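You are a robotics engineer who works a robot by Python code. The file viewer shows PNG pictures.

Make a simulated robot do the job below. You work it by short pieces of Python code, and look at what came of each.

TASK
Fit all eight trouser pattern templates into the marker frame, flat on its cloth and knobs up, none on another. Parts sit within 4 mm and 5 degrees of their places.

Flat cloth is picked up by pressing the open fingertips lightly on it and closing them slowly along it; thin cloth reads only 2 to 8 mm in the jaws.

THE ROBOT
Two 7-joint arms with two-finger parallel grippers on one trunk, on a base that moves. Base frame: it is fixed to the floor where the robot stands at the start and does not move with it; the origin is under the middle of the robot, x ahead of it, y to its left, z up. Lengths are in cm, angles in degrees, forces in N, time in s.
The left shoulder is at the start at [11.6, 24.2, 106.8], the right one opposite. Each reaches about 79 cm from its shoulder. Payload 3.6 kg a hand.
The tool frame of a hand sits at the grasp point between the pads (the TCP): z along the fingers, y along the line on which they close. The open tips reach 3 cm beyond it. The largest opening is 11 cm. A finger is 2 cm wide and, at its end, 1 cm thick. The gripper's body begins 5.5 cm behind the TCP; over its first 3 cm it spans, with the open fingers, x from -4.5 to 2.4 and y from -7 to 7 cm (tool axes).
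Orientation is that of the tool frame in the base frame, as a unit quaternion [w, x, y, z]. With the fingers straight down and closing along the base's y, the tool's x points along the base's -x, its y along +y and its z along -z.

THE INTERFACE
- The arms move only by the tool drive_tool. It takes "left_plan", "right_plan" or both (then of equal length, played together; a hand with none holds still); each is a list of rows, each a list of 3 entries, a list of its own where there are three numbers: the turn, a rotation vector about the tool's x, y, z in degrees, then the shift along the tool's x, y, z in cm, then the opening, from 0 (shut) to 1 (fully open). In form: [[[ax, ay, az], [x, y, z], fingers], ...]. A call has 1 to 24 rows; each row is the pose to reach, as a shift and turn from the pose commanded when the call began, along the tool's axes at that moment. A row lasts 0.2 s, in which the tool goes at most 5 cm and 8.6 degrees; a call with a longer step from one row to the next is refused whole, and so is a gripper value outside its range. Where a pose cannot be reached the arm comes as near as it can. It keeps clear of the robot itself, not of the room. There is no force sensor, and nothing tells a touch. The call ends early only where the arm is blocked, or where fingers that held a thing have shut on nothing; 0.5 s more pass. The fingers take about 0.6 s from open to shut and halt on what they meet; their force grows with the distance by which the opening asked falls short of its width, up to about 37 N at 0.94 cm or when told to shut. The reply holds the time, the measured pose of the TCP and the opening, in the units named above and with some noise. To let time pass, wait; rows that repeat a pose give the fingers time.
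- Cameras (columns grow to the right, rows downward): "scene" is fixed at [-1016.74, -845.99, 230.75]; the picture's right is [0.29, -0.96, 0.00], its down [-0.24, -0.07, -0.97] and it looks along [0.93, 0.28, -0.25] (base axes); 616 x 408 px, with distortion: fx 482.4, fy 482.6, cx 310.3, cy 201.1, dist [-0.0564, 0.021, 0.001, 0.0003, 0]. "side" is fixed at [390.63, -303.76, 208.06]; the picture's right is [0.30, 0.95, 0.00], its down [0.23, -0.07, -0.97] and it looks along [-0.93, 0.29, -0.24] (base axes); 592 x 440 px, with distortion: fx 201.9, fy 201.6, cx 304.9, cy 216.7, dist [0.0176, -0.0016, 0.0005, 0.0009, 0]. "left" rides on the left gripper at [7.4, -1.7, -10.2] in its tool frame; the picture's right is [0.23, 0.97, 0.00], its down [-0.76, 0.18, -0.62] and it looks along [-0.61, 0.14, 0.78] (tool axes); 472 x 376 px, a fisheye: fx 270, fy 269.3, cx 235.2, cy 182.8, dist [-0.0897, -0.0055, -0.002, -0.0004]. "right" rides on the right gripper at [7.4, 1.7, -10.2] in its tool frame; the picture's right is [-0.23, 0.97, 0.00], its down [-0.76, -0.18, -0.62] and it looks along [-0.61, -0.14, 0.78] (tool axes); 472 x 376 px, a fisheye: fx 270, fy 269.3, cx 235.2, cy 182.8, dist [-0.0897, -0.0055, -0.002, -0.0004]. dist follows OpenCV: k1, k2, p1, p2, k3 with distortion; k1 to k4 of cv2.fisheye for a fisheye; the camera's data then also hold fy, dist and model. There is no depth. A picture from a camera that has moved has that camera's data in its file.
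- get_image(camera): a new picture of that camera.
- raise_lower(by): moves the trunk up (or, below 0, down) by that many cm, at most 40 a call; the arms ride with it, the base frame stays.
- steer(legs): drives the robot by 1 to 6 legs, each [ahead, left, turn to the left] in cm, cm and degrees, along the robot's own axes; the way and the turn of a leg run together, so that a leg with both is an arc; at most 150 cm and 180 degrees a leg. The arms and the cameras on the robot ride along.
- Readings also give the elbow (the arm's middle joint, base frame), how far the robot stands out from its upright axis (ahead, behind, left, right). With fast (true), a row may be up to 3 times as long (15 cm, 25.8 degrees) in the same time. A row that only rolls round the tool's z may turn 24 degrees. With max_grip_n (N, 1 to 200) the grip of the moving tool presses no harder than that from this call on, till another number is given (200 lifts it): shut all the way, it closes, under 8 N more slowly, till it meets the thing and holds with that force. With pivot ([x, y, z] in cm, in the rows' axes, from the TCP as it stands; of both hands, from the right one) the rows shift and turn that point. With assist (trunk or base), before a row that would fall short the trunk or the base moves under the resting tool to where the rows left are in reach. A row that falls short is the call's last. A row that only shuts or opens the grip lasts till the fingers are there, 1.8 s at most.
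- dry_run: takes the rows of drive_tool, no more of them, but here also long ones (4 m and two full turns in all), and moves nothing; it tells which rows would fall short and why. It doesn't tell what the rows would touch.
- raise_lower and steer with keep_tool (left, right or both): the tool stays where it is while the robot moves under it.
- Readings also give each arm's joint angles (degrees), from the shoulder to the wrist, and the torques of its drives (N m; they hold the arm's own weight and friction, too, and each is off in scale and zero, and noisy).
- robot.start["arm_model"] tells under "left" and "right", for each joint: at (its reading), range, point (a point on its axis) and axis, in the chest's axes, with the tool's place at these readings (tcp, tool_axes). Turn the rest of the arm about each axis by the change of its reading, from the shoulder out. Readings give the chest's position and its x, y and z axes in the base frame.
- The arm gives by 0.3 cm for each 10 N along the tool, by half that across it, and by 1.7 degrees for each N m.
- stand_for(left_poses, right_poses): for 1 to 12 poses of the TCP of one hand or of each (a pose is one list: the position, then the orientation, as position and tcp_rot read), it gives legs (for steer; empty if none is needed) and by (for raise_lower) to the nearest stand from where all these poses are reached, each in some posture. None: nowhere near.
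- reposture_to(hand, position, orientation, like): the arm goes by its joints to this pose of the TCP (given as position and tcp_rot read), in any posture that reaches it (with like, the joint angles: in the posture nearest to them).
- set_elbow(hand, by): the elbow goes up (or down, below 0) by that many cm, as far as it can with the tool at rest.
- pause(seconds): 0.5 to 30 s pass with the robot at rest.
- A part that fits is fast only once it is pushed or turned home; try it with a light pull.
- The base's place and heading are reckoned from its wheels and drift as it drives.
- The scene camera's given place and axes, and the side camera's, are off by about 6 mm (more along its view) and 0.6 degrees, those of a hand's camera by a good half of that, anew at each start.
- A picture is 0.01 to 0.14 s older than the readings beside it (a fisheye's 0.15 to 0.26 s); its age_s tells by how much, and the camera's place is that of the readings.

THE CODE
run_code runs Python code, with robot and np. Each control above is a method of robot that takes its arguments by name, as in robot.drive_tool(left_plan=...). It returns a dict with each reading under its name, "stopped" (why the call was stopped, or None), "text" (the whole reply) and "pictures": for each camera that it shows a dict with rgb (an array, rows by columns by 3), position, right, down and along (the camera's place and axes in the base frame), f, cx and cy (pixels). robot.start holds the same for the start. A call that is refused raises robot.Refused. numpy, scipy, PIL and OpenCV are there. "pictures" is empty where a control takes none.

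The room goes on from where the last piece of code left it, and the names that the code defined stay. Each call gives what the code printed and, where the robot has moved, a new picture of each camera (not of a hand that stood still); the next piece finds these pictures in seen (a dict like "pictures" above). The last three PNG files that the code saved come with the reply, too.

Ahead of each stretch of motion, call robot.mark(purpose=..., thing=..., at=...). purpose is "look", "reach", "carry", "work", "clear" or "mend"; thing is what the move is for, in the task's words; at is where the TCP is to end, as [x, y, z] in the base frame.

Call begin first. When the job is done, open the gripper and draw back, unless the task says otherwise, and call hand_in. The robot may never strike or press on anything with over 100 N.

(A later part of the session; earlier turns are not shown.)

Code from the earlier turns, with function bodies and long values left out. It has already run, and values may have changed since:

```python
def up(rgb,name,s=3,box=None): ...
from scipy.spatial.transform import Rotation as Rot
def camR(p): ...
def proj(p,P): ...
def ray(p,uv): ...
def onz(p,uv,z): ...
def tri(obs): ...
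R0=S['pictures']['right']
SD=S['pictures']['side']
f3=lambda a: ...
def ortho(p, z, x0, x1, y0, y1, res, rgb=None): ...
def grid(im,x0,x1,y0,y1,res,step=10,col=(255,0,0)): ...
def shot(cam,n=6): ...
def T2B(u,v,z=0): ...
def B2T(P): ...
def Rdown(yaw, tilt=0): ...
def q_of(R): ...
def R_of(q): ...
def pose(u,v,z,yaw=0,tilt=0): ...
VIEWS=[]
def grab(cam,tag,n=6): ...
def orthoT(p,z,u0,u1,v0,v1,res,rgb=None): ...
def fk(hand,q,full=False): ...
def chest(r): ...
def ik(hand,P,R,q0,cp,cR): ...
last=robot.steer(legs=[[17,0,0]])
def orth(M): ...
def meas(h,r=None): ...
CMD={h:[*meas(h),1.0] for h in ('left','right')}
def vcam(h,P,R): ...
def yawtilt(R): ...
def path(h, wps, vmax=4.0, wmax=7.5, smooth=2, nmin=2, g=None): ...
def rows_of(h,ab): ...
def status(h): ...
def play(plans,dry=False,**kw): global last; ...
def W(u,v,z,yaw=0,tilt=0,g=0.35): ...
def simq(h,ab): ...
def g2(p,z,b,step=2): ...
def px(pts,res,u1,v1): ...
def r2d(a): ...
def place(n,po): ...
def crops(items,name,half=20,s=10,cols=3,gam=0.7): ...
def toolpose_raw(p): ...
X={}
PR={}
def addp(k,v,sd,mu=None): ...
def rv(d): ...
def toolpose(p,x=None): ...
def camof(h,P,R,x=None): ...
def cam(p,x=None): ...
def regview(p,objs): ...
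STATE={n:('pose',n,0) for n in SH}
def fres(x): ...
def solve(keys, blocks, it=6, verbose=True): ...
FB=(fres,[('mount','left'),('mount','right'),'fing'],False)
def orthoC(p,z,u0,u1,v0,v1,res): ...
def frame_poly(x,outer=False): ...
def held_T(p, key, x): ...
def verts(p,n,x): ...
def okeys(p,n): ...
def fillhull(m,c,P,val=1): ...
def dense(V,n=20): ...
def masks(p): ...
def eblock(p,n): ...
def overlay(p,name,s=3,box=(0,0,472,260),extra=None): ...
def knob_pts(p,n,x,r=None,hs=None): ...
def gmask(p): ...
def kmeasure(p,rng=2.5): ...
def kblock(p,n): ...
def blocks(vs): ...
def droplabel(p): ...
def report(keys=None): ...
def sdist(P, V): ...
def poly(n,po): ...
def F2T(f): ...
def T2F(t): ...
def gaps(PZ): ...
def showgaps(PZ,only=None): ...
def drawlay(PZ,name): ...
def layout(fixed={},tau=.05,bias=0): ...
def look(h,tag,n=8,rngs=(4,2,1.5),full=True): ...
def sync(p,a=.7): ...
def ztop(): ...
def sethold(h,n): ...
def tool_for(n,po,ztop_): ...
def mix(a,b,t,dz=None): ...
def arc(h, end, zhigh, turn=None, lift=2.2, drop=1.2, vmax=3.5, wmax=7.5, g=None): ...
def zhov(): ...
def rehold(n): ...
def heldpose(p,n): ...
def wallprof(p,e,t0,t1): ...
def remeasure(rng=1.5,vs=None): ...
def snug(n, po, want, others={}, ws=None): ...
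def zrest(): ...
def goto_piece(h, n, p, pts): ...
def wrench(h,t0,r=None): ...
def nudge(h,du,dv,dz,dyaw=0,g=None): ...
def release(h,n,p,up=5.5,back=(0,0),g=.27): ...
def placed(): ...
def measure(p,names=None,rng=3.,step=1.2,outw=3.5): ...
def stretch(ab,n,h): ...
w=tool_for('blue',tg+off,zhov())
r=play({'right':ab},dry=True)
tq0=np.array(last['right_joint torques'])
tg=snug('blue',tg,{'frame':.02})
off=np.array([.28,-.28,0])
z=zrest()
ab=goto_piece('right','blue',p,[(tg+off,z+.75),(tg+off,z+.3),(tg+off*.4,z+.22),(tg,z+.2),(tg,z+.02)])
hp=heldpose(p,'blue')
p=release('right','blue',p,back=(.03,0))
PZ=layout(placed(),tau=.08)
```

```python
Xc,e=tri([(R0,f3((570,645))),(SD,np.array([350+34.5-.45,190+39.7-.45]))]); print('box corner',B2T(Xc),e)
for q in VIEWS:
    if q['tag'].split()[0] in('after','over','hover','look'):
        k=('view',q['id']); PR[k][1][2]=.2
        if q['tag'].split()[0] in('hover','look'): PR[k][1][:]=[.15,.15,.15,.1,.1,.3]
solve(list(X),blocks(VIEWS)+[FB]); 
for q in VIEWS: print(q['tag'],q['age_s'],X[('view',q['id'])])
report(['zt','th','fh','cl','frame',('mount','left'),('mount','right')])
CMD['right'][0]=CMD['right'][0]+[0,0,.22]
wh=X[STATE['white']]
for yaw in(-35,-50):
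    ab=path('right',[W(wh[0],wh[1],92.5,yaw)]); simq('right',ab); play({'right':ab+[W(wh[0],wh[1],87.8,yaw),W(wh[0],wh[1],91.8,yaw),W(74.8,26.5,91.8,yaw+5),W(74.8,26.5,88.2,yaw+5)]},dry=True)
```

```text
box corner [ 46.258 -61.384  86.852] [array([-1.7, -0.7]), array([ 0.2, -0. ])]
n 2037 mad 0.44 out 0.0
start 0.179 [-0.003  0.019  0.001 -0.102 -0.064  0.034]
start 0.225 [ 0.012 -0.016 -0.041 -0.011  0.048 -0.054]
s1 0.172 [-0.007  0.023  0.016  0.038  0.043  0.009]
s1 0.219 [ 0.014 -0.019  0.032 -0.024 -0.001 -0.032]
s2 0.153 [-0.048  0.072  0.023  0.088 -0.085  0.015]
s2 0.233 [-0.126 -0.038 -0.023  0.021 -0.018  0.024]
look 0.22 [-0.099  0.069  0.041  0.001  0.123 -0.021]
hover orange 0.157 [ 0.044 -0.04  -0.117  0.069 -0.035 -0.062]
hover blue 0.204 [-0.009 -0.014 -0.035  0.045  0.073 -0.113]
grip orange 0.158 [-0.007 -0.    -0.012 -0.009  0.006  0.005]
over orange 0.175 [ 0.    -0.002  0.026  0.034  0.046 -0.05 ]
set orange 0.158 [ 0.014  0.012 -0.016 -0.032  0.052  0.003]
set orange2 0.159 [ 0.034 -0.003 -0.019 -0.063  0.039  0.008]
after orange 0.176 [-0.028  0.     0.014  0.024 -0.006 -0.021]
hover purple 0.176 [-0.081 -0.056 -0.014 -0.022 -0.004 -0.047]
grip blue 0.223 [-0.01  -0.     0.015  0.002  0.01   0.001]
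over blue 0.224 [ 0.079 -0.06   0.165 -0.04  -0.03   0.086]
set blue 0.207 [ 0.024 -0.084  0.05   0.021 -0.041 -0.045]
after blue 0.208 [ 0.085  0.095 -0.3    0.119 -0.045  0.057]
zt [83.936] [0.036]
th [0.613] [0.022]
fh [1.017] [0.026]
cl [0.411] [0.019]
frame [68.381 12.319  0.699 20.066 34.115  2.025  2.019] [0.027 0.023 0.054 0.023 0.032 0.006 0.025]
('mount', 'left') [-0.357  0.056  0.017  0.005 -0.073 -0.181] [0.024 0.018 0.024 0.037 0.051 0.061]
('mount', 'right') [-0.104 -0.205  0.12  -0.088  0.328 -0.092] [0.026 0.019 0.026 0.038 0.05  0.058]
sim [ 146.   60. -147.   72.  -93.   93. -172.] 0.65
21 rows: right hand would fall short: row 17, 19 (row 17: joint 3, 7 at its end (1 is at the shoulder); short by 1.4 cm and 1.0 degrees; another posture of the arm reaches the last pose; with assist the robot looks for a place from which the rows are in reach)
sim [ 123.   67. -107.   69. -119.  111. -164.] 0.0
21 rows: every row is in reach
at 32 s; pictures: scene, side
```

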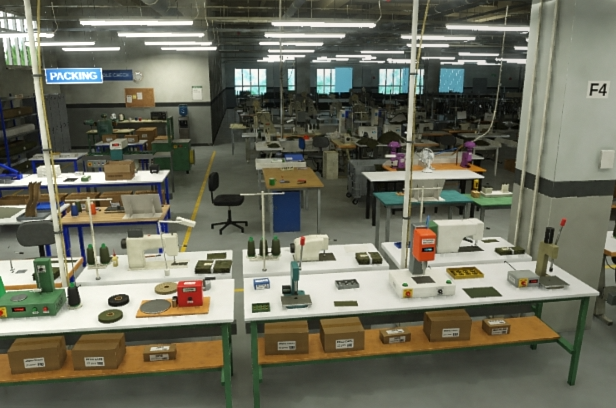

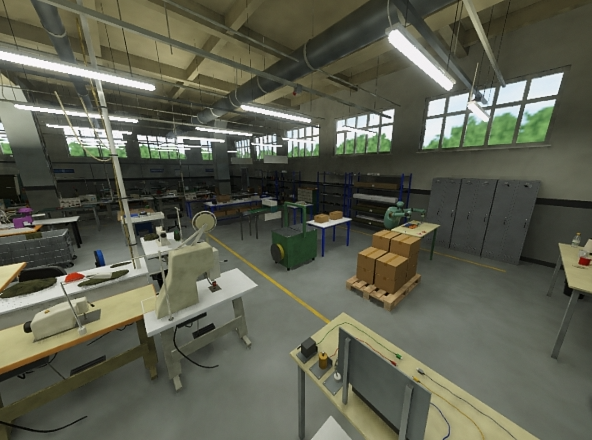

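```python
def easeout(h,ab,f=.85):
    a=ab[-2] if len(ab)>1 else tuple(CMD[h]); return ab[:-1]+[mix(a,ab[-1],f),ab[-1]]
def pair(hm,wm,hg,n,thing,yaw,tilt=0,abm=None,dz=3.27):
    # hand hm travels to wm while hand hg goes down on template n and grips
    o=X[STATE[n]]; abm=abm or easeout(hm,path(hm,[wm]))
    wg=W(o[0],o[1],ztop()+dz,yaw,tilt,.27); abg=easeout(hg,path(hg,[wg],vmax=2.4))
    pl={hm:abm,hg:stretch(abg,len(abm),hg)}
    r=play(pl,dry=True)
    if 'fall short' in r['text']: raise RuntimeError('short')
    robot.mark(purpose='reach',thing=thing,at=[*map(float,wg[0])])
    pl[hg].append((wg[0],wg[1],0)); play(pl,max_grip_n=25)
    sethold(hg,n)
    a=look(hm,'hover'); sync(a); overlay(a,hm[0]+'.png')
    p=look(hg,'grip '+n); print(X[STATE[n]],heldpose(p,n)); overlay(p,hg[0]+'.png'); sync(p,.5); return a,p
ra,p=pair('right',W(wh[0],wh[1],92.5,-55,0,.3),'left','purple','knob of the purple pocket-flap template (left hand); white template (right hand)',20)
PZ=layout(placed(),tau=.08); showgaps(PZ,'white'); showgaps(PZ,'purple')
```

```text
18 rows: every row is in reach
right t 37.4 meas [ 79.895 -41.077  92.61 ] [-55.041   0.171  -0.191] cmd [ 79.737 -41.044  92.5  ] [-55.  -0.   0.] w 3.29 
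   q [121.7, 66.3, -105.3, 68.5, -120.8, 112.3, -159.8] tq [16.66, -2.89, 5.74, -0.66, -0.07, 0.11, -0.02] chest [25.97, 25.17, 107.24] stopped None
left t 37.4 meas [75.144 57.535 87.72 ] [19.856 -0.106  0.043] cmd [75.047 57.485 87.819] [20. -0.  0.] w 1.27 
   q [111.9, 72.4, -98.0, 95.0, 125.6, -106.8, 75.7] tq [10.68, -0.81, 6.63, -0.08, 0.03, 0.15, 0.02] chest [25.97, 25.17, 107.24] stopped None
in hand [ 0.051 -0.008  3.221]
n 2081 mad 0.44 out 0.0
n 2086 mad 0.44 out 0.0
n 2086 mad 0.44 out 0.0
hover view corr [-0.009  0.032 -0.03   0.013  0.019 -0.031] {'pink': 13, 'white': 11, 'table': 8}
sync right [ 0.124 -0.032  0.056] [-0.178  0.055 -0.064]
n 2119 mad 0.42 out 0.0
n 2121 mad 0.43 out 0.0
n 2121 mad 0.43 out 0.0
grip purple view corr [ 0.017  0.043  0.021  0.05   0.003 -0.017] {'purple': 13, 'teal': 9, 'yellow': 8, 'table': 5}
[ 0.125  0.001  3.182 -0.011 -0.14   0.065] (array([75.039, 57.471,  5.066]), np.float64(84.57327858491873), array([-0.055,  0.11 ]))
sync left [ 0.118  0.022 -0.064] [ 0.111  0.144 -0.153]
('red', 'white') [0.17 0.12 0.3  0.17]
('white', 'frame') [0.07 0.12 0.22 0.04]
('white', 'orange') [ 0.08 -0.04  0.13 -0.04]
('purple', 'frame') [0.16 0.1  0.17]
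('purple', 'teal') [0.18 0.17 0.19 0.17]
('purple', 'blue') [0.28 0.26 0.26 0.29]
at 37 s; pictures: scene, right, left, side, r.png, l.png
```

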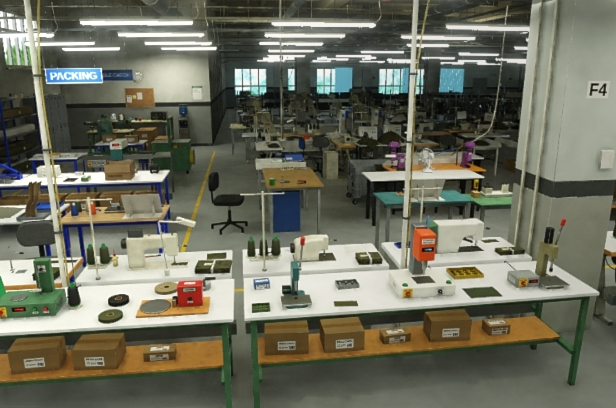

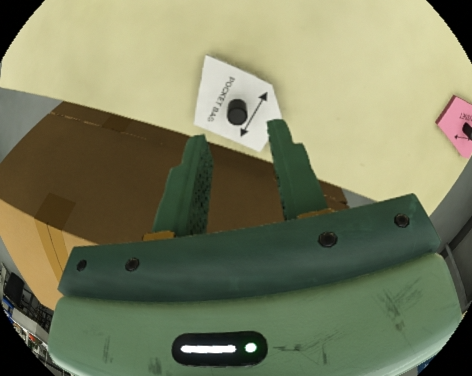

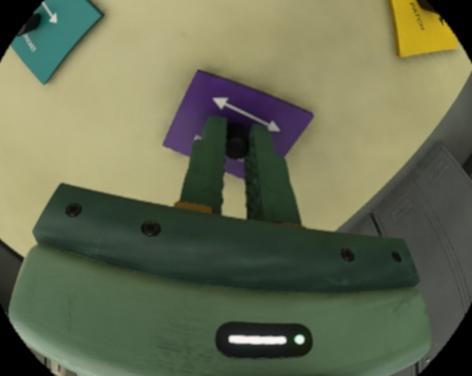

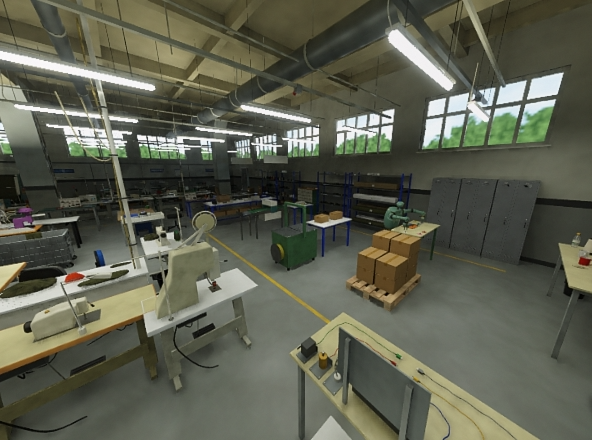

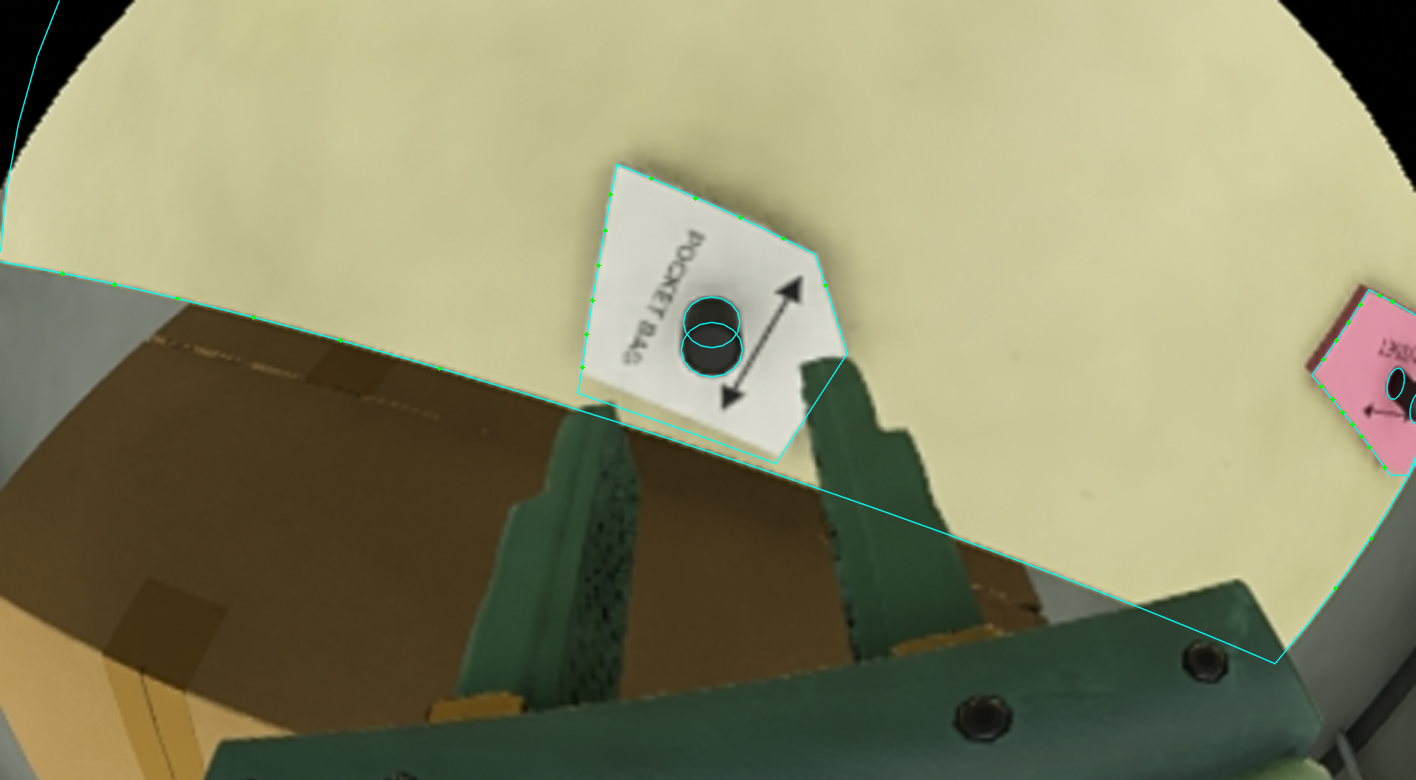

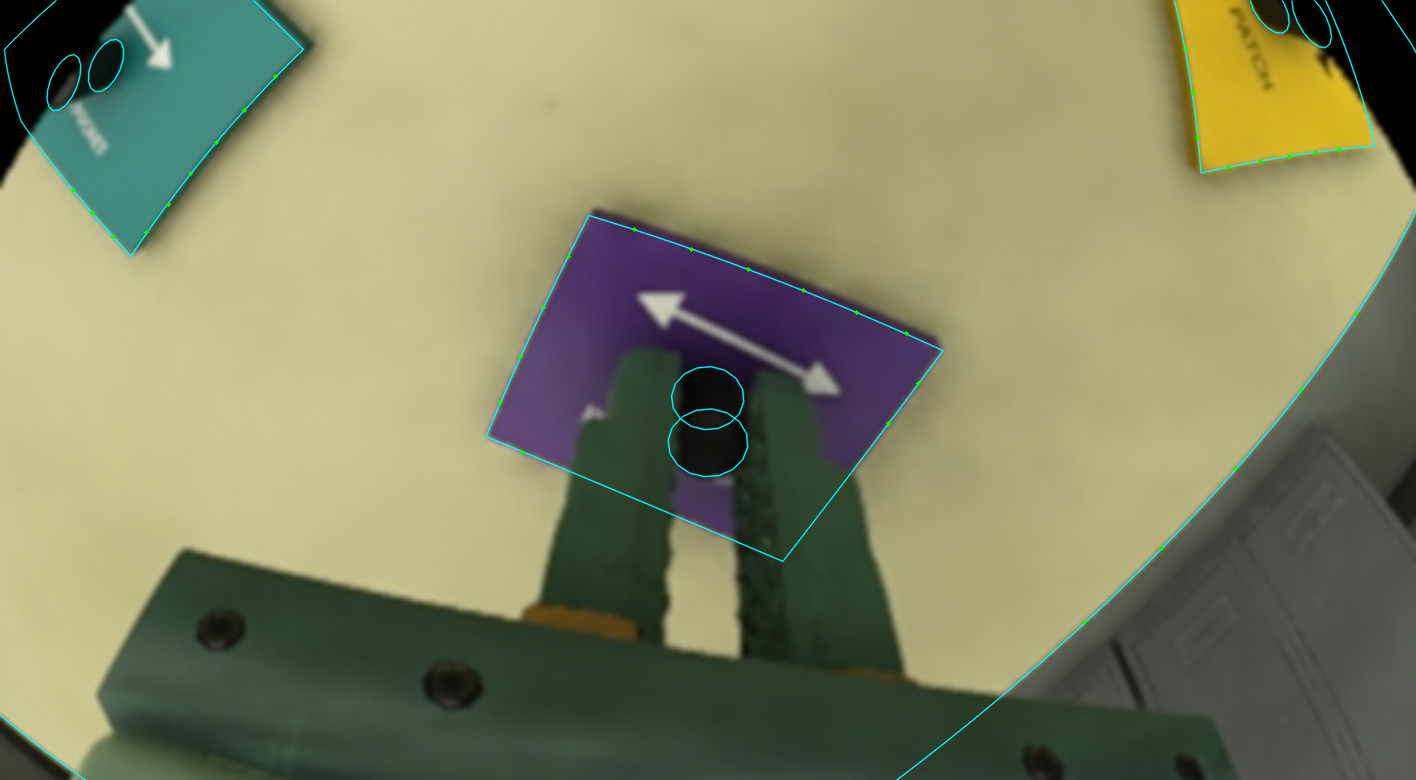

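```python
def setvert(p,n,i,uv3):
    V=verts(p,n,X); P=onz(cam(p),f3(uv3),V[i,2]); k=p['objs'][n]; po=X[k] if k[0]!='held' else None
    s=X[('shape',n)].copy(); s[i]=(P[:2]-po[:2])@r2d(po[2]); X[('shape',n)]=s; PR[('shape',n)][0][i]=s[i]
setvert(ra,'white',3,(583,373)); setvert(ra,'white',2,(780,457))
for q in VIEWS:
    if q is not ra and 'white' in q['objs']:
        del q['objs']['white']; q['E'].pop('white',None); q['K'].pop('white',None)
for q in VIEWS: measure(q,rng=1.5,outw=2.0 if q is ra else 2.5,step=1.0); kmeasure(q,1.5); droplabel(q)
solve(list(X),blocks(VIEWS)+[FB]); overlay(ra,'r.png')
PZ=layout(placed(),tau=.08); showgaps(PZ,'white')
def carry(h,n,po,thing,turn,zhigh=91.8,via=None,**kw):
    w=tool_for(n,po,zhov()); ab=easeout(h,arc(h,w,zhigh,turn=turn,wmax=8.3,**kw)); r=play({h:ab},dry=True)
    if 'fall short' in r['text']: raise RuntimeError('short')
    robot.mark(purpose='carry',thing=thing,at=[*map(float,tool_for(n,po,zrest())[0])])
    play({h:ab}); return overlook(h,n)
def overlook(h,n):
    global tq0
    k0=STATE[n]; rehold(n); tq0=np.array(last[h+'_joint torques'])
    p=look(h,'over '+n); hp=heldpose(p,n); print(X[k0],X[STATE[n]],hp); showgaps({n:hp[0],**placed()},n); overlay(p,h[0]+'.png'); return p
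tg=snug('purple',PZ['purple'],{'frame':.04}); showgaps({'purple':tg,**placed()},'purple')
p=carry('left','purple',tg+[.25,.17,0],'purple pocket-flap template into the marker frame',-184)
```

```text
n 2105 mad 0.45 out 0.0
('red', 'white') [0.21 0.16 0.2  0.16]
('white', 'frame') [0.16 0.11 0.16 0.18]
('white', 'orange') [0.24 0.23 0.25 0.22]
('purple', 'frame') [0.04 0.04 0.04]
('purple', 'blue') [0.36 0.37 0.38 0.36]
28 rows: left hand would fall short: row 22, 23, 24 (row 22: joint 2, 5, 7 at its end (1 is at the shoulder); short by 1.4 cm and 115.0 degrees; another posture of the arm reaches the last pose; with assist the robot looks for a place from which the rows are in reach)
Traceback (most recent call last):
  File "code34", line 22, in <module>
    p=carry('left','purple',tg+[.25,.17,0],'purple pocket-flap template into the marker frame',-184)
  File "code34", line 14, in carry
    if 'fall short' in r['text']: raise RuntimeError('short')
                                  ^^^^^^^^^^^^^^^^^^^^^^^^^^^
RuntimeError: short
at 37 s; pictures: scene, side, r.png
```

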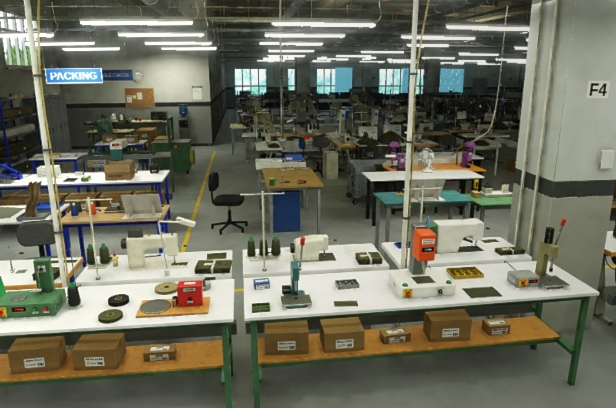

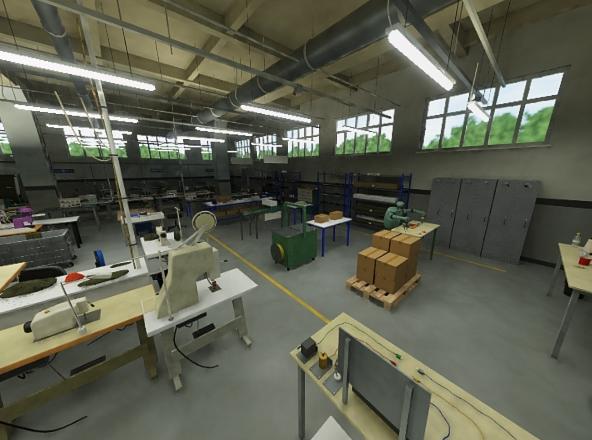

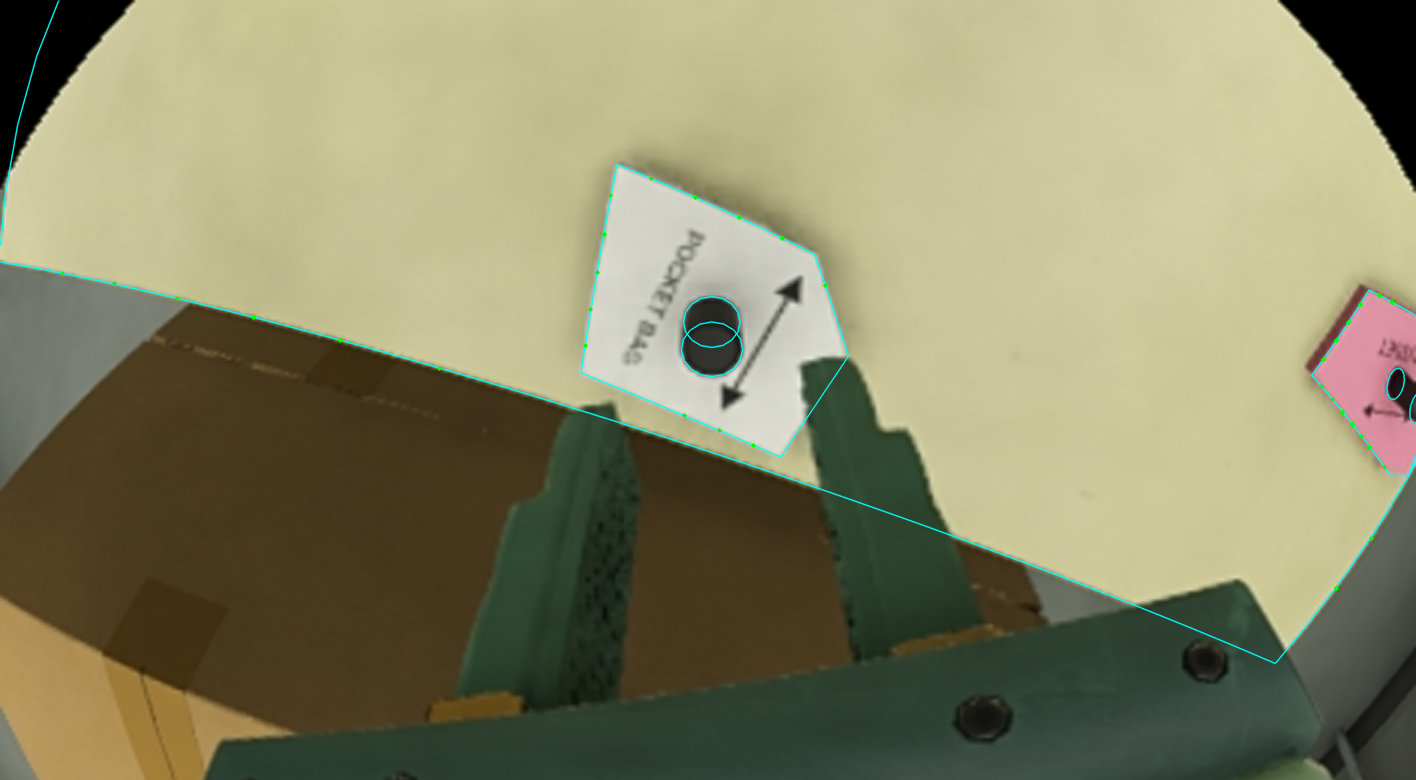

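```python
def rows_of(h,ab):
    P0,R0,_=CMD[h]; out=[]; prev=np.zeros(3)
    for P,R,g in ab:
        v=Rot.from_matrix(R0.T@R).as_rotvec(degrees=True); a=np.linalg.norm(v)
        if a>1e-6:
            v2=v*(a-360)/a
            if np.linalg.norm(v2-prev)<np.linalg.norm(v-prev): v=v2
        prev=v; out.append([[float(x) for x in v],[float(x) for x in R0.T@(P-P0)],float(np.clip(g,0,1))])
    return out
def carry(h,n,po,thing,turn,zhigh=91.8,**kw):
    w=tool_for(n,po,zhov()); ab=easeout(h,arc(h,w,zhigh,turn=turn,wmax=8.3,**kw)); r=play({h:ab},dry=True)
    if 'fall short' in r['text']: raise RuntimeError('short')
    robot.mark(purpose='carry',thing=thing,at=[*map(float,tool_for(n,po,zrest())[0])])
    done=False
    if len(ab)>24:
        try: play({h:easeout(h,arc(h,w,zhigh,turn=turn,wmax=abs(turn)/18.,**kw))}); done=True
        except robot.Refused as e: print('refused',e)
    if not done: play({h:ab})
    return overlook(h,n)
p=carry('left','purple',tg+[.25,.17,0],'purple pocket-flap template into the marker frame',-184)
```

```text
28 rows: every row is in reach
refused row 4 steps farther than a row can; nothing moved
left t 43.8 meas [61.243 -1.319 88.99 ] [-164.53    -0.255   -0.03 ] cmd [61.386 -1.307 89.194] [-164.558   -0.191    0.071] w 1.27 
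   q [96.3, -13.4, -80.2, 92.6, 126.9, -128.0, -15.2] tq [12.06, -1.23, 6.55, 0.9, 0.01, 0.09, 0.03] chest [25.98, 25.14, 107.24] stopped None
n 2150 mad 0.45 out 0.0
n 2155 mad 0.45 out 0.0
n 2155 mad 0.45 out 0.0
over purple view corr [-0.011 -0.018  0.109 -0.04  -0.021  0.03 ] {'orange': 2, 'purple': 9, 'blue': 11, 'fin': 4, 'fout': 10, 'table': 8}
[ 0.112 -0.001  3.174 -0.021 -0.163  0.067] [ 0.136  0.008  3.168 -0.017 -0.092  0.056] (array([  61.33 ,   -1.279, -179.299]), np.float64(86.01842108526273), array([-0.077,  0.034]))
('purple', 'frame') [0.11 0.12 0.21]
('purple', 'blue') [0.17 0.19 0.19 0.18]
at 44 s; pictures: scene, left, side, l.png
```

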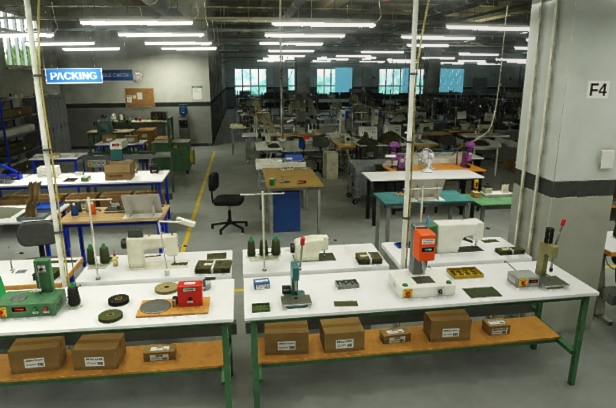

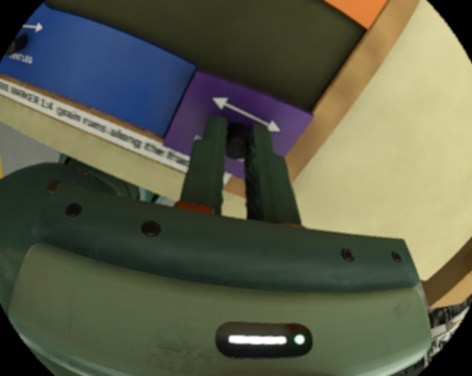

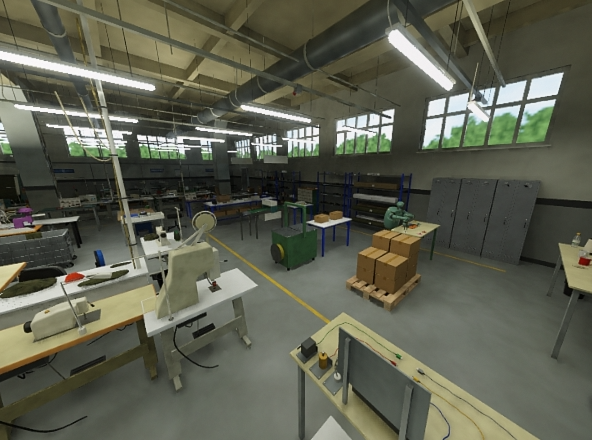

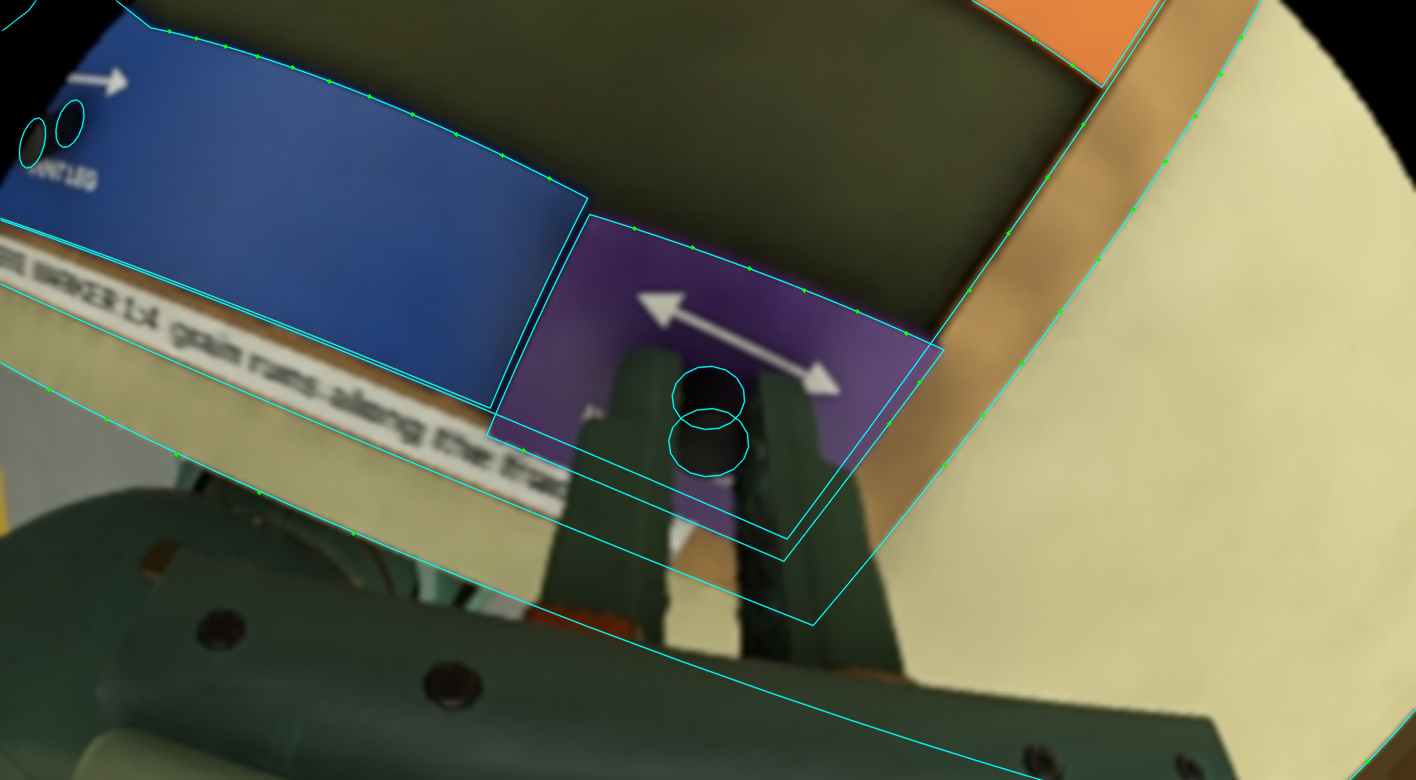

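```python
def setdown(h,n,p,entry,final):
    z=zrest(); hp=heldpose(p,n)[0]; entry=np.array(entry,float); final=np.array(final,float)
    ab=goto_piece(h,n,p,[(entry,z+.82),(entry,z+.62),(entry,z+.3),((entry+2*final)/3,z+.17),(final,z+.1),(final,z-.0)])
    play({h:ab}); return setlook(h,n)
def setlook(h,n):
    wrench(h,tq0); rehold(n)
    p=look(h,'set '+n,rngs=(3,2,2)); hp=heldpose(p,n); print(X[STATE[n]],hp,zrest()); showgaps({n:hp[0],**placed()},n); overlay(p,h[0]+'.png'); up((255*(p['rgb']/255.)**.75).astype(np.uint8),'c.png',3,(0,0,472,260)); return p
tg=snug('purple',tg,{'frame':.04})
p=setdown('left','purple',p,tg+[.24,.17,0],tg+[-.07,.03,0])
```

```text
bias [0.202 0.001 0.009] [-0.036  0.01  -0.05 ]
left t 45.2 meas [61.255 -1.292 88.06 ] [-164.53    -0.147   -0.069] cmd [61.246 -1.447 88.105] [-164.481   -0.107    0.083] w 1.27 
   q [94.9, -13.6, -80.9, 92.2, 125.1, -127.5, -15.8] tq [12.07, -2.69, 6.82, 0.94, 0.0, 0.13, 0.02] chest [25.98, 25.17, 107.24] stopped None
force by hand on world (u,v,z) N [-0.8 -1.7  0.8] moment [ 0.24 -0.16 -0.01] res [ 0.17  0.64 -0.03  0.18 -0.01  0.03 -0.  ]
n 2195 mad 0.44 out 0.0
n 2195 mad 0.45 out 0.0
n 2195 mad 0.45 out 0.0
set purple view corr [-0.011 -0.061  0.038 -0.033 -0.002  0.036] {'orange': 2, 'purple': 6, 'blue': 10, 'fin': 4, 'fout': 9, 'table': 6}
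[ 0.139  0.016  3.154 -0.024 -0.095  0.064] (array([  61.299,   -1.384, -179.333]), np.float64(84.9992899451548), array([0.033, 0.116])) 84.9202814675844
('purple', 'frame') [0.08 0.1  0.09]
('purple', 'blue') [0.28 0.3  0.3  0.28]
at 45 s; pictures: scene, left, side, l.png, c.png
```

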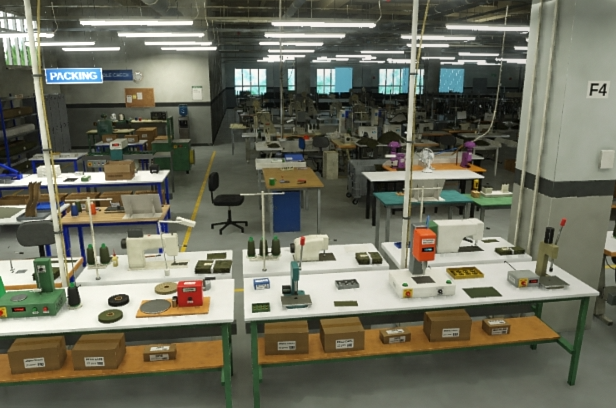

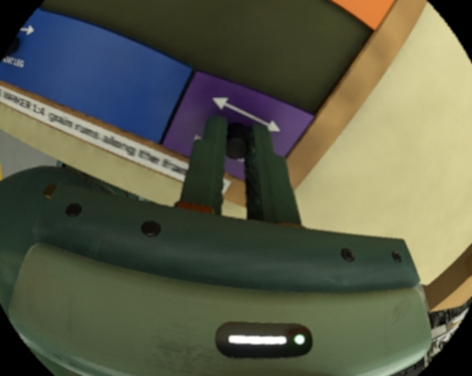

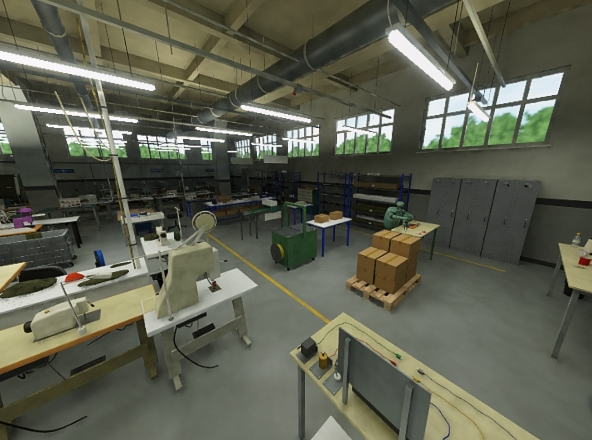

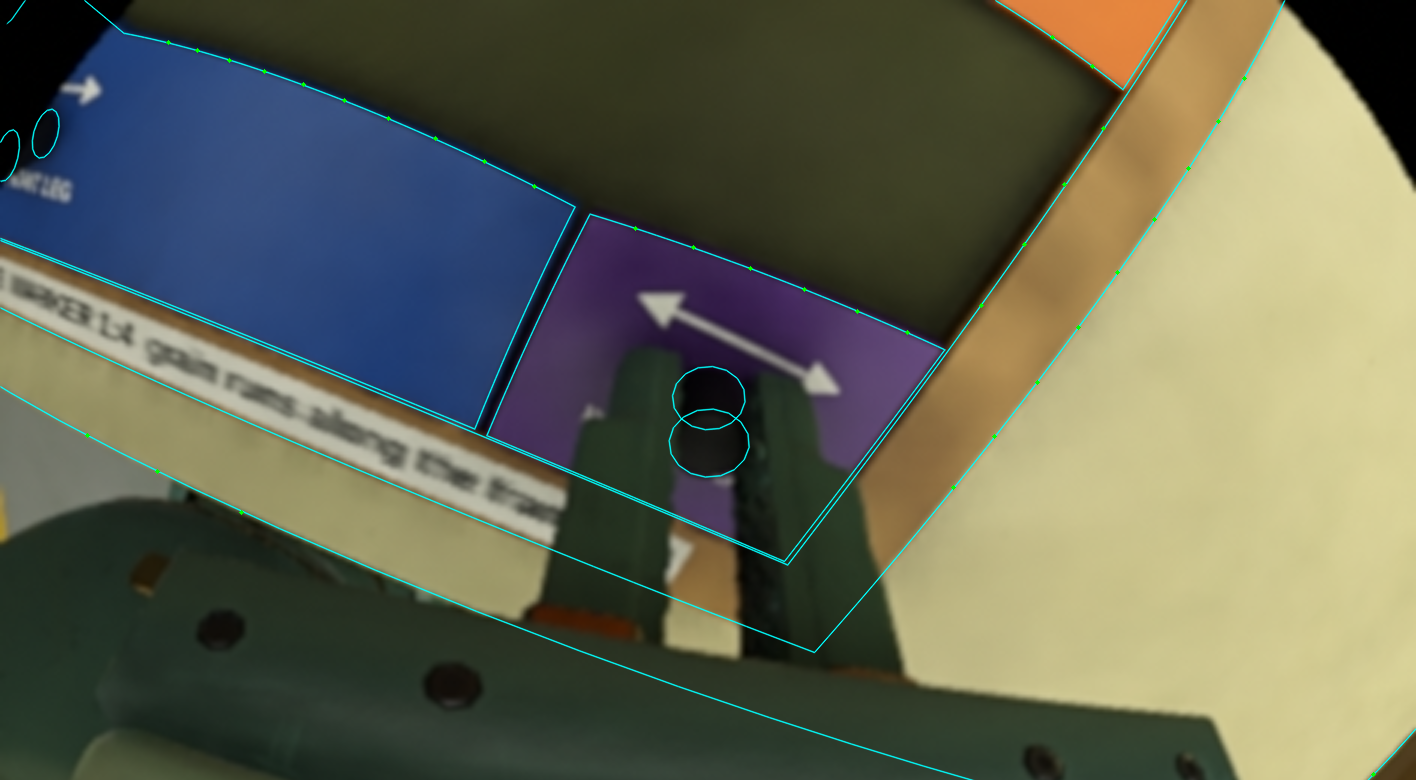

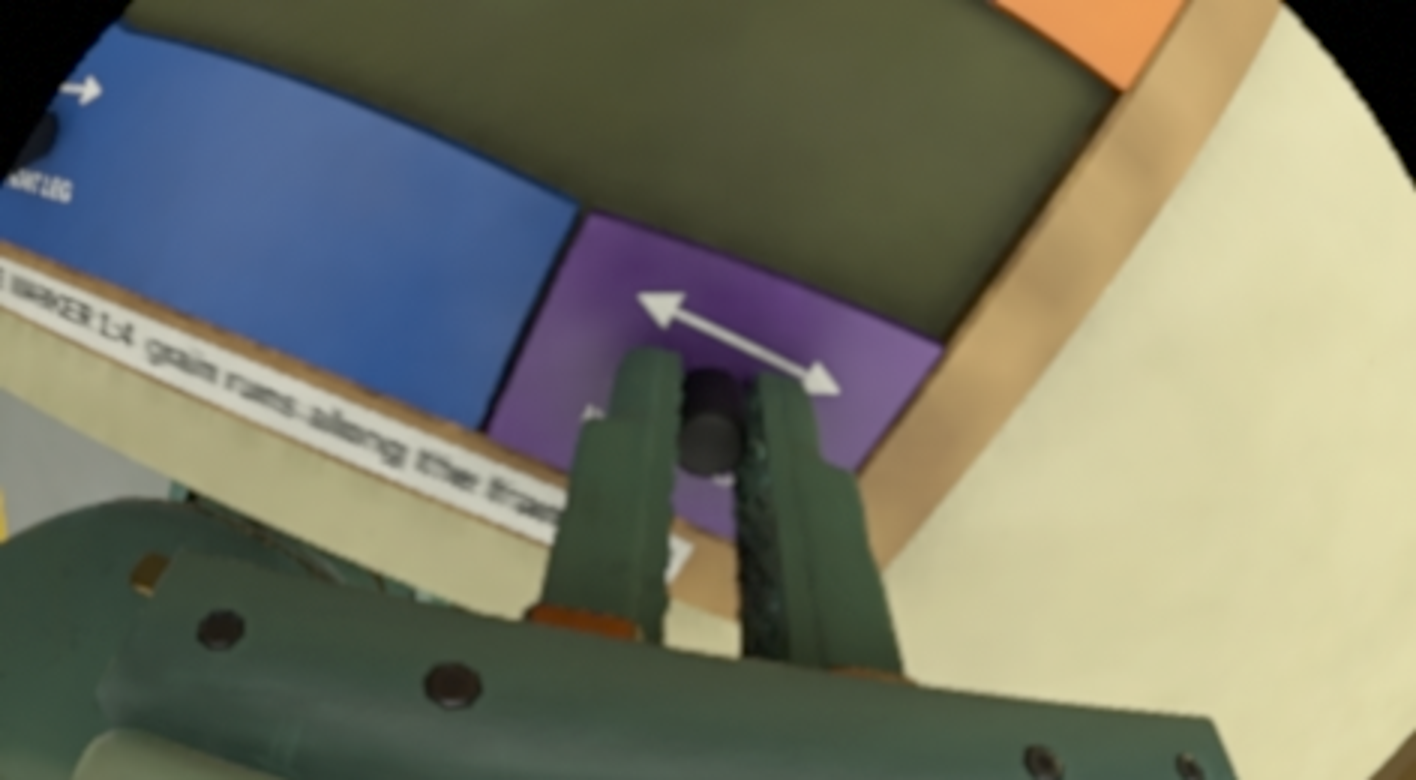

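```python
def letgo(h,n,p,pre=None,up=3.6,g=.25):
    hp=heldpose(p,n); d=pre or (0,0,0)
    ab=([nudge(h,*d)] if pre else [])+[nudge(h,*d,g=g)]+[nudge(h,d[0],d[1],z*up,g=g) for z in(.3,1)]
    robot.mark(purpose='clear',thing=n+' template',at=[*map(float,ab[-1][0])])
    play({h:ab})
    k=('fpose',n,len(VIEWS)); addp(k,hp[0]+[d[0]/2,d[1]/2,0],[.06,.06,.5]); STATE[n]=k
letgo('left','purple',p,(-.06,0,-.08))
te=X[STATE['teal']]
la,p=pair('left',W(te[0],te[1],92.5,-70,0,.3),'right','white','knob of the white pocket-bag template (right hand); teal template (left hand)',-55)
PZ=layout(placed(),tau=.08); showgaps(PZ,'white'); showgaps(PZ,'teal')
```

```text
left t 46.7 meas [61.088 -1.688 91.68 ] [-164.53    -0.147   -0.069] cmd [61.186 -1.447 91.705] [-164.481   -0.107    0.083] w 2.75 
   q [100.8, -14.2, -79.3, 91.6, 131.1, -127.7, -14.7] tq [11.6, -1.37, 6.29, 0.36, -0.01, 0.12, -0.01] chest [25.79, 25.21, 107.38] stopped None
15 rows: every row is in reach
left t 51.3 meas [74.06  41.379 92.34 ] [-69.945  -0.061  -0.15 ] cmd [73.983 41.386 92.5  ] [-70.  -0.   0.] w 3.38 
   q [108.1, 58.7, -84.5, 110.5, 134.5, -119.4, 22.1] tq [12.39, -0.36, 6.46, -0.37, 0.02, 0.09, 0.01] chest [25.81, 25.27, 107.14] stopped None
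right t 51.3 meas [ 79.742 -40.953  87.8  ] [-54.931   0.091  -0.332] cmd [ 79.753 -41.017  87.799] [-55.  -0.   0.] w 1.27 
   q [114.9, 67.4, -103.8, 70.0, -118.0, 104.7, -155.4] tq [16.97, -1.65, 5.9, -0.54, -0.02, 0.08, -0.02] chest [25.81, 25.27, 107.14] stopped None
in hand [-0.027 -0.004  3.27 ]
n 2249 mad 0.45 out 0.0
n 2250 mad 0.44 out 0.0
n 2251 mad 0.44 out 0.0
hover view corr [ 0.005 -0.063 -0.086 -0.014 -0.059 -0.057] {'teal': 19, 'blue': 1, 'fin': 2, 'fout': 10, 'table': 14}
sync left [ 0.039 -0.075 -0.216] [0.046 0.128 0.014]
n 2267 mad 0.44 out 0.0
n 2268 mad 0.44 out 0.0
n 2268 mad 0.44 out 0.0
grip white view corr [-0.     0.012 -0.009  0.003 -0.006 -0.008] {'white': 10, 'table': 4}
[-0.034 -0.001  3.231  0.004  0.036 -0.016] (array([ 79.715, -41.032,  -4.176]), np.float64(84.60354060939264), array([ 0.171, -0.096]))
sync right [-0.043  0.027  0.035] [-0.235  0.245  0.011]
('red', 'white') [0.21 0.16 0.2  0.17]
('white', 'frame') [0.15 0.13 0.15 0.16]
('white', 'orange') [0.22 0.23 0.22 0.21]
('teal', 'frame') [0.11 0.13]
('teal', 'pink') [0.19 0.16 0.22]
('teal', 'orange') [0.18 0.25 0.23 0.24 0.28 0.23 0.2 ]
('teal', 'purple') [0.23 0.21 0.21 0.23]
('teal', 'blue') [0.32 0.16 0.21]
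at 51 s; pictures: scene, right, left, side, l.png, r.png
```

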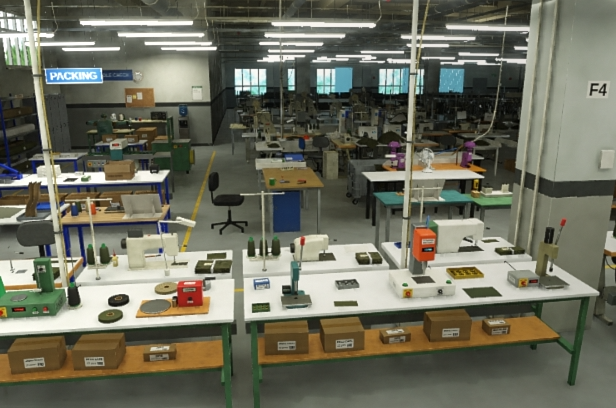

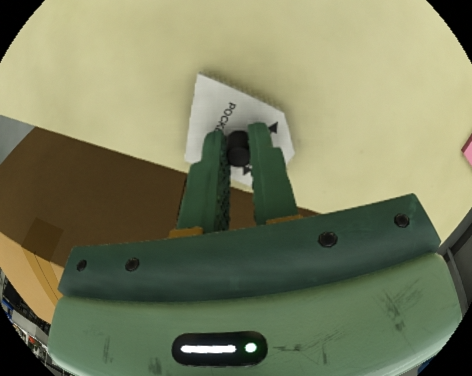

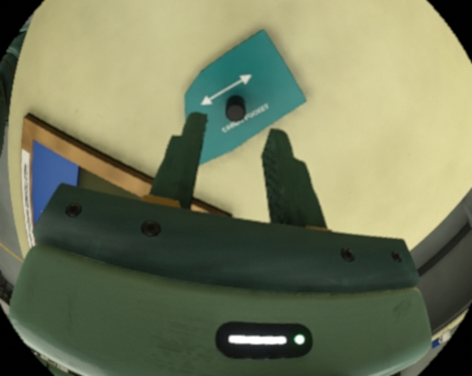

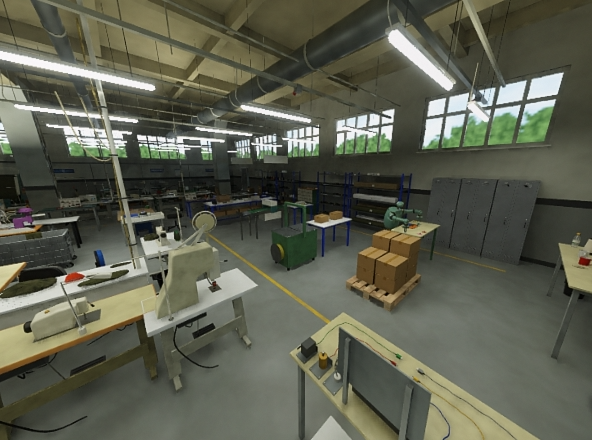

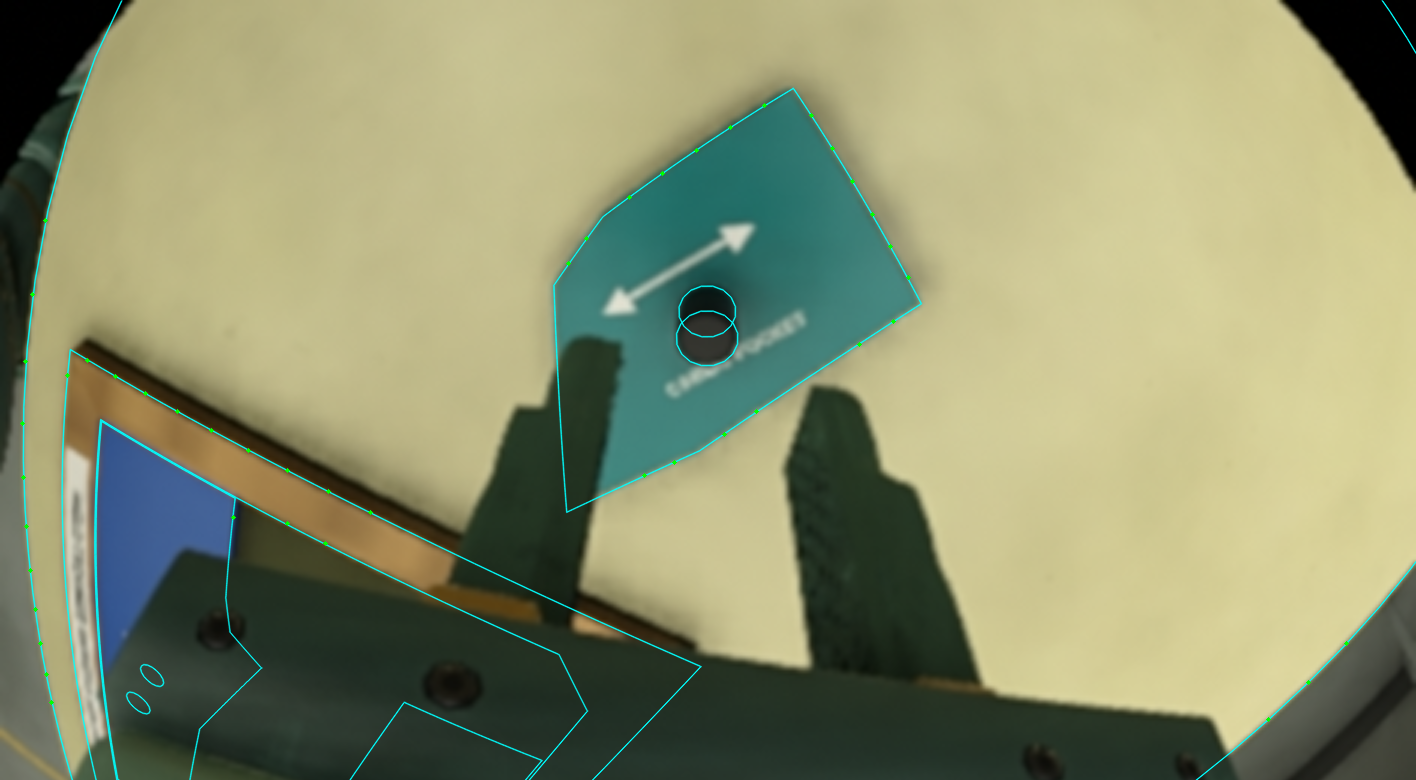

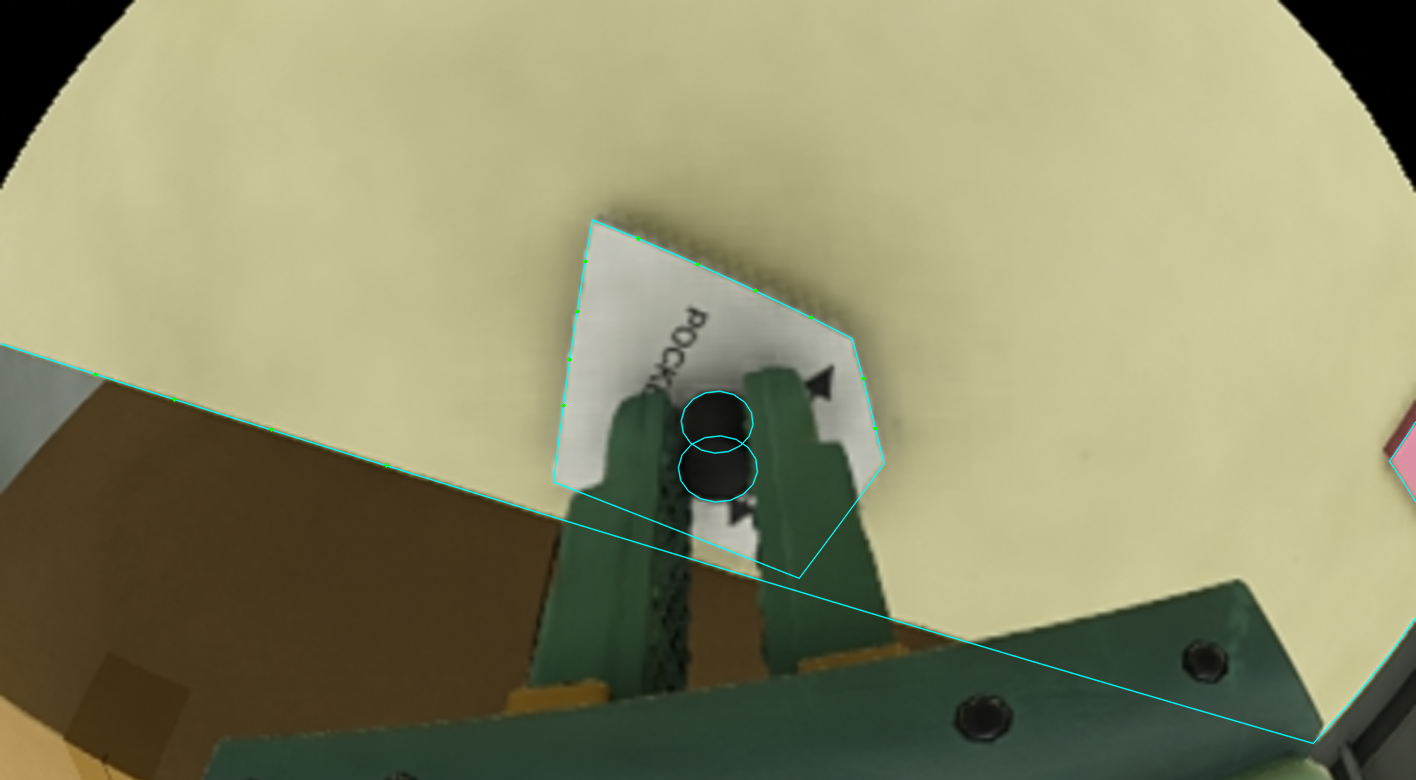

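```python
def grip(h,n,thing,yaw,tilt=0,dz=3.27):
    o=X[STATE[n]]; wg=W(o[0],o[1],ztop()+dz,yaw,tilt,.27); ab=easeout(h,path(h,[wg],vmax=2.4))+[(wg[0],wg[1],0)]
    robot.mark(purpose='reach',thing=thing,at=[*map(float,wg[0])]); play({h:ab},max_grip_n=25); sethold(h,n)
    p=look(h,'grip '+n); print(X[STATE[n]],heldpose(p,n)); overlay(p,'c.png'); sync(p,.5); return p
def carry(h,n,po,thing,turn,zhigh=91.8,**kw):
    w=tool_for(n,po,zhov()); ab=easeout(h,arc(h,w,zhigh,turn=turn,wmax=8.45,**kw)); r=play({h:ab},dry=True)
    if 'fall short' in r['text']: raise RuntimeError('short')
    robot.mark(purpose='carry',thing=thing,at=[*map(float,tool_for(n,po,zrest())[0])])
    play({h:ab}); return overlook(h,n)
p=grip('left','teal','knob of the teal cargo-pocket template',-70)
assert 1.1<last['left_gripper_width']<1.5
PZ=layout(placed(),tau=.08)
p=carry('left','teal',PZ['teal']+[0,.1,0],'teal cargo-pocket template into the marker frame',-153)
```

```text
left t 53.3 meas [73.833 41.558 87.86 ] [-69.945   0.017   0.256] cmd [73.976 41.395 87.804] [-70.  -0.   0.] w 1.28 
   q [101.1, 59.6, -84.1, 112.1, 125.7, -113.4, 19.0] tq [11.58, 0.69, 5.87, 0.52, 0.05, 0.06, 0.08] chest [25.82, 25.27, 107.14] stopped None
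in hand [-0.101  0.032  3.298]
n 2291 mad 0.43 out 0.0
n 2292 mad 0.44 out 0.0
n 2293 mad 0.43 out 0.0
grip teal view corr [-0.011 -0.046 -0.005 -0.015  0.073  0.029] {'teal': 17, 'fout': 4, 'table': 4}
[-0.041 -0.009  3.282 -0.059  0.261  0.104] (array([ 73.784,  41.408, -22.136]), np.float64(84.61190891164934), array([0.223, 0.084]))
sync left [-0.207  0.051  0.09 ] [ 0.076 -0.164  0.048]
24 rows: every row is in reach
left t 58.4 meas [67.115  0.045 89.31 ] [135.081  -0.307   0.41 ] cmd [67.041  0.053 89.268] [135.091   0.14    0.361] w 1.25 
   q [92.4, -11.1, -74.0, 85.4, 125.7, -135.3, -82.5] tq [13.31, -1.51, 6.41, 1.76, -0.03, 0.12, 0.05] chest [25.82, 25.24, 107.14] stopped None
n 2359 mad 0.44 out 0.0
n 2371 mad 0.44 out 0.0
n 2366 mad 0.45 out 0.0
over teal view corr [-0.059  0.085  0.079 -0.018  0.041 -0.096] {'orange': 21, 'teal': 11, 'fin': 2, 'fout': 18, 'table': 4}
[-0.048 -0.003  3.267 -0.1    0.362  0.489] [-0.035 -0.023  3.293 -0.041  0.102  0.042] (array([  66.966,    0.082, -177.277]), np.float64(86.07861178422665), array([-0.058, -0.38 ]))
('teal', 'frame') [0.24 0.19]
('teal', 'orange') [0.11 0.24 0.32 0.35 0.3  0.21 0.11]
('teal', 'purple') [0.21 0.33 0.25 0.28]
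('teal', 'blue') [0.21 0.18 0.19]
at 58 s; pictures: scene, left, side, c.png, l.png
```

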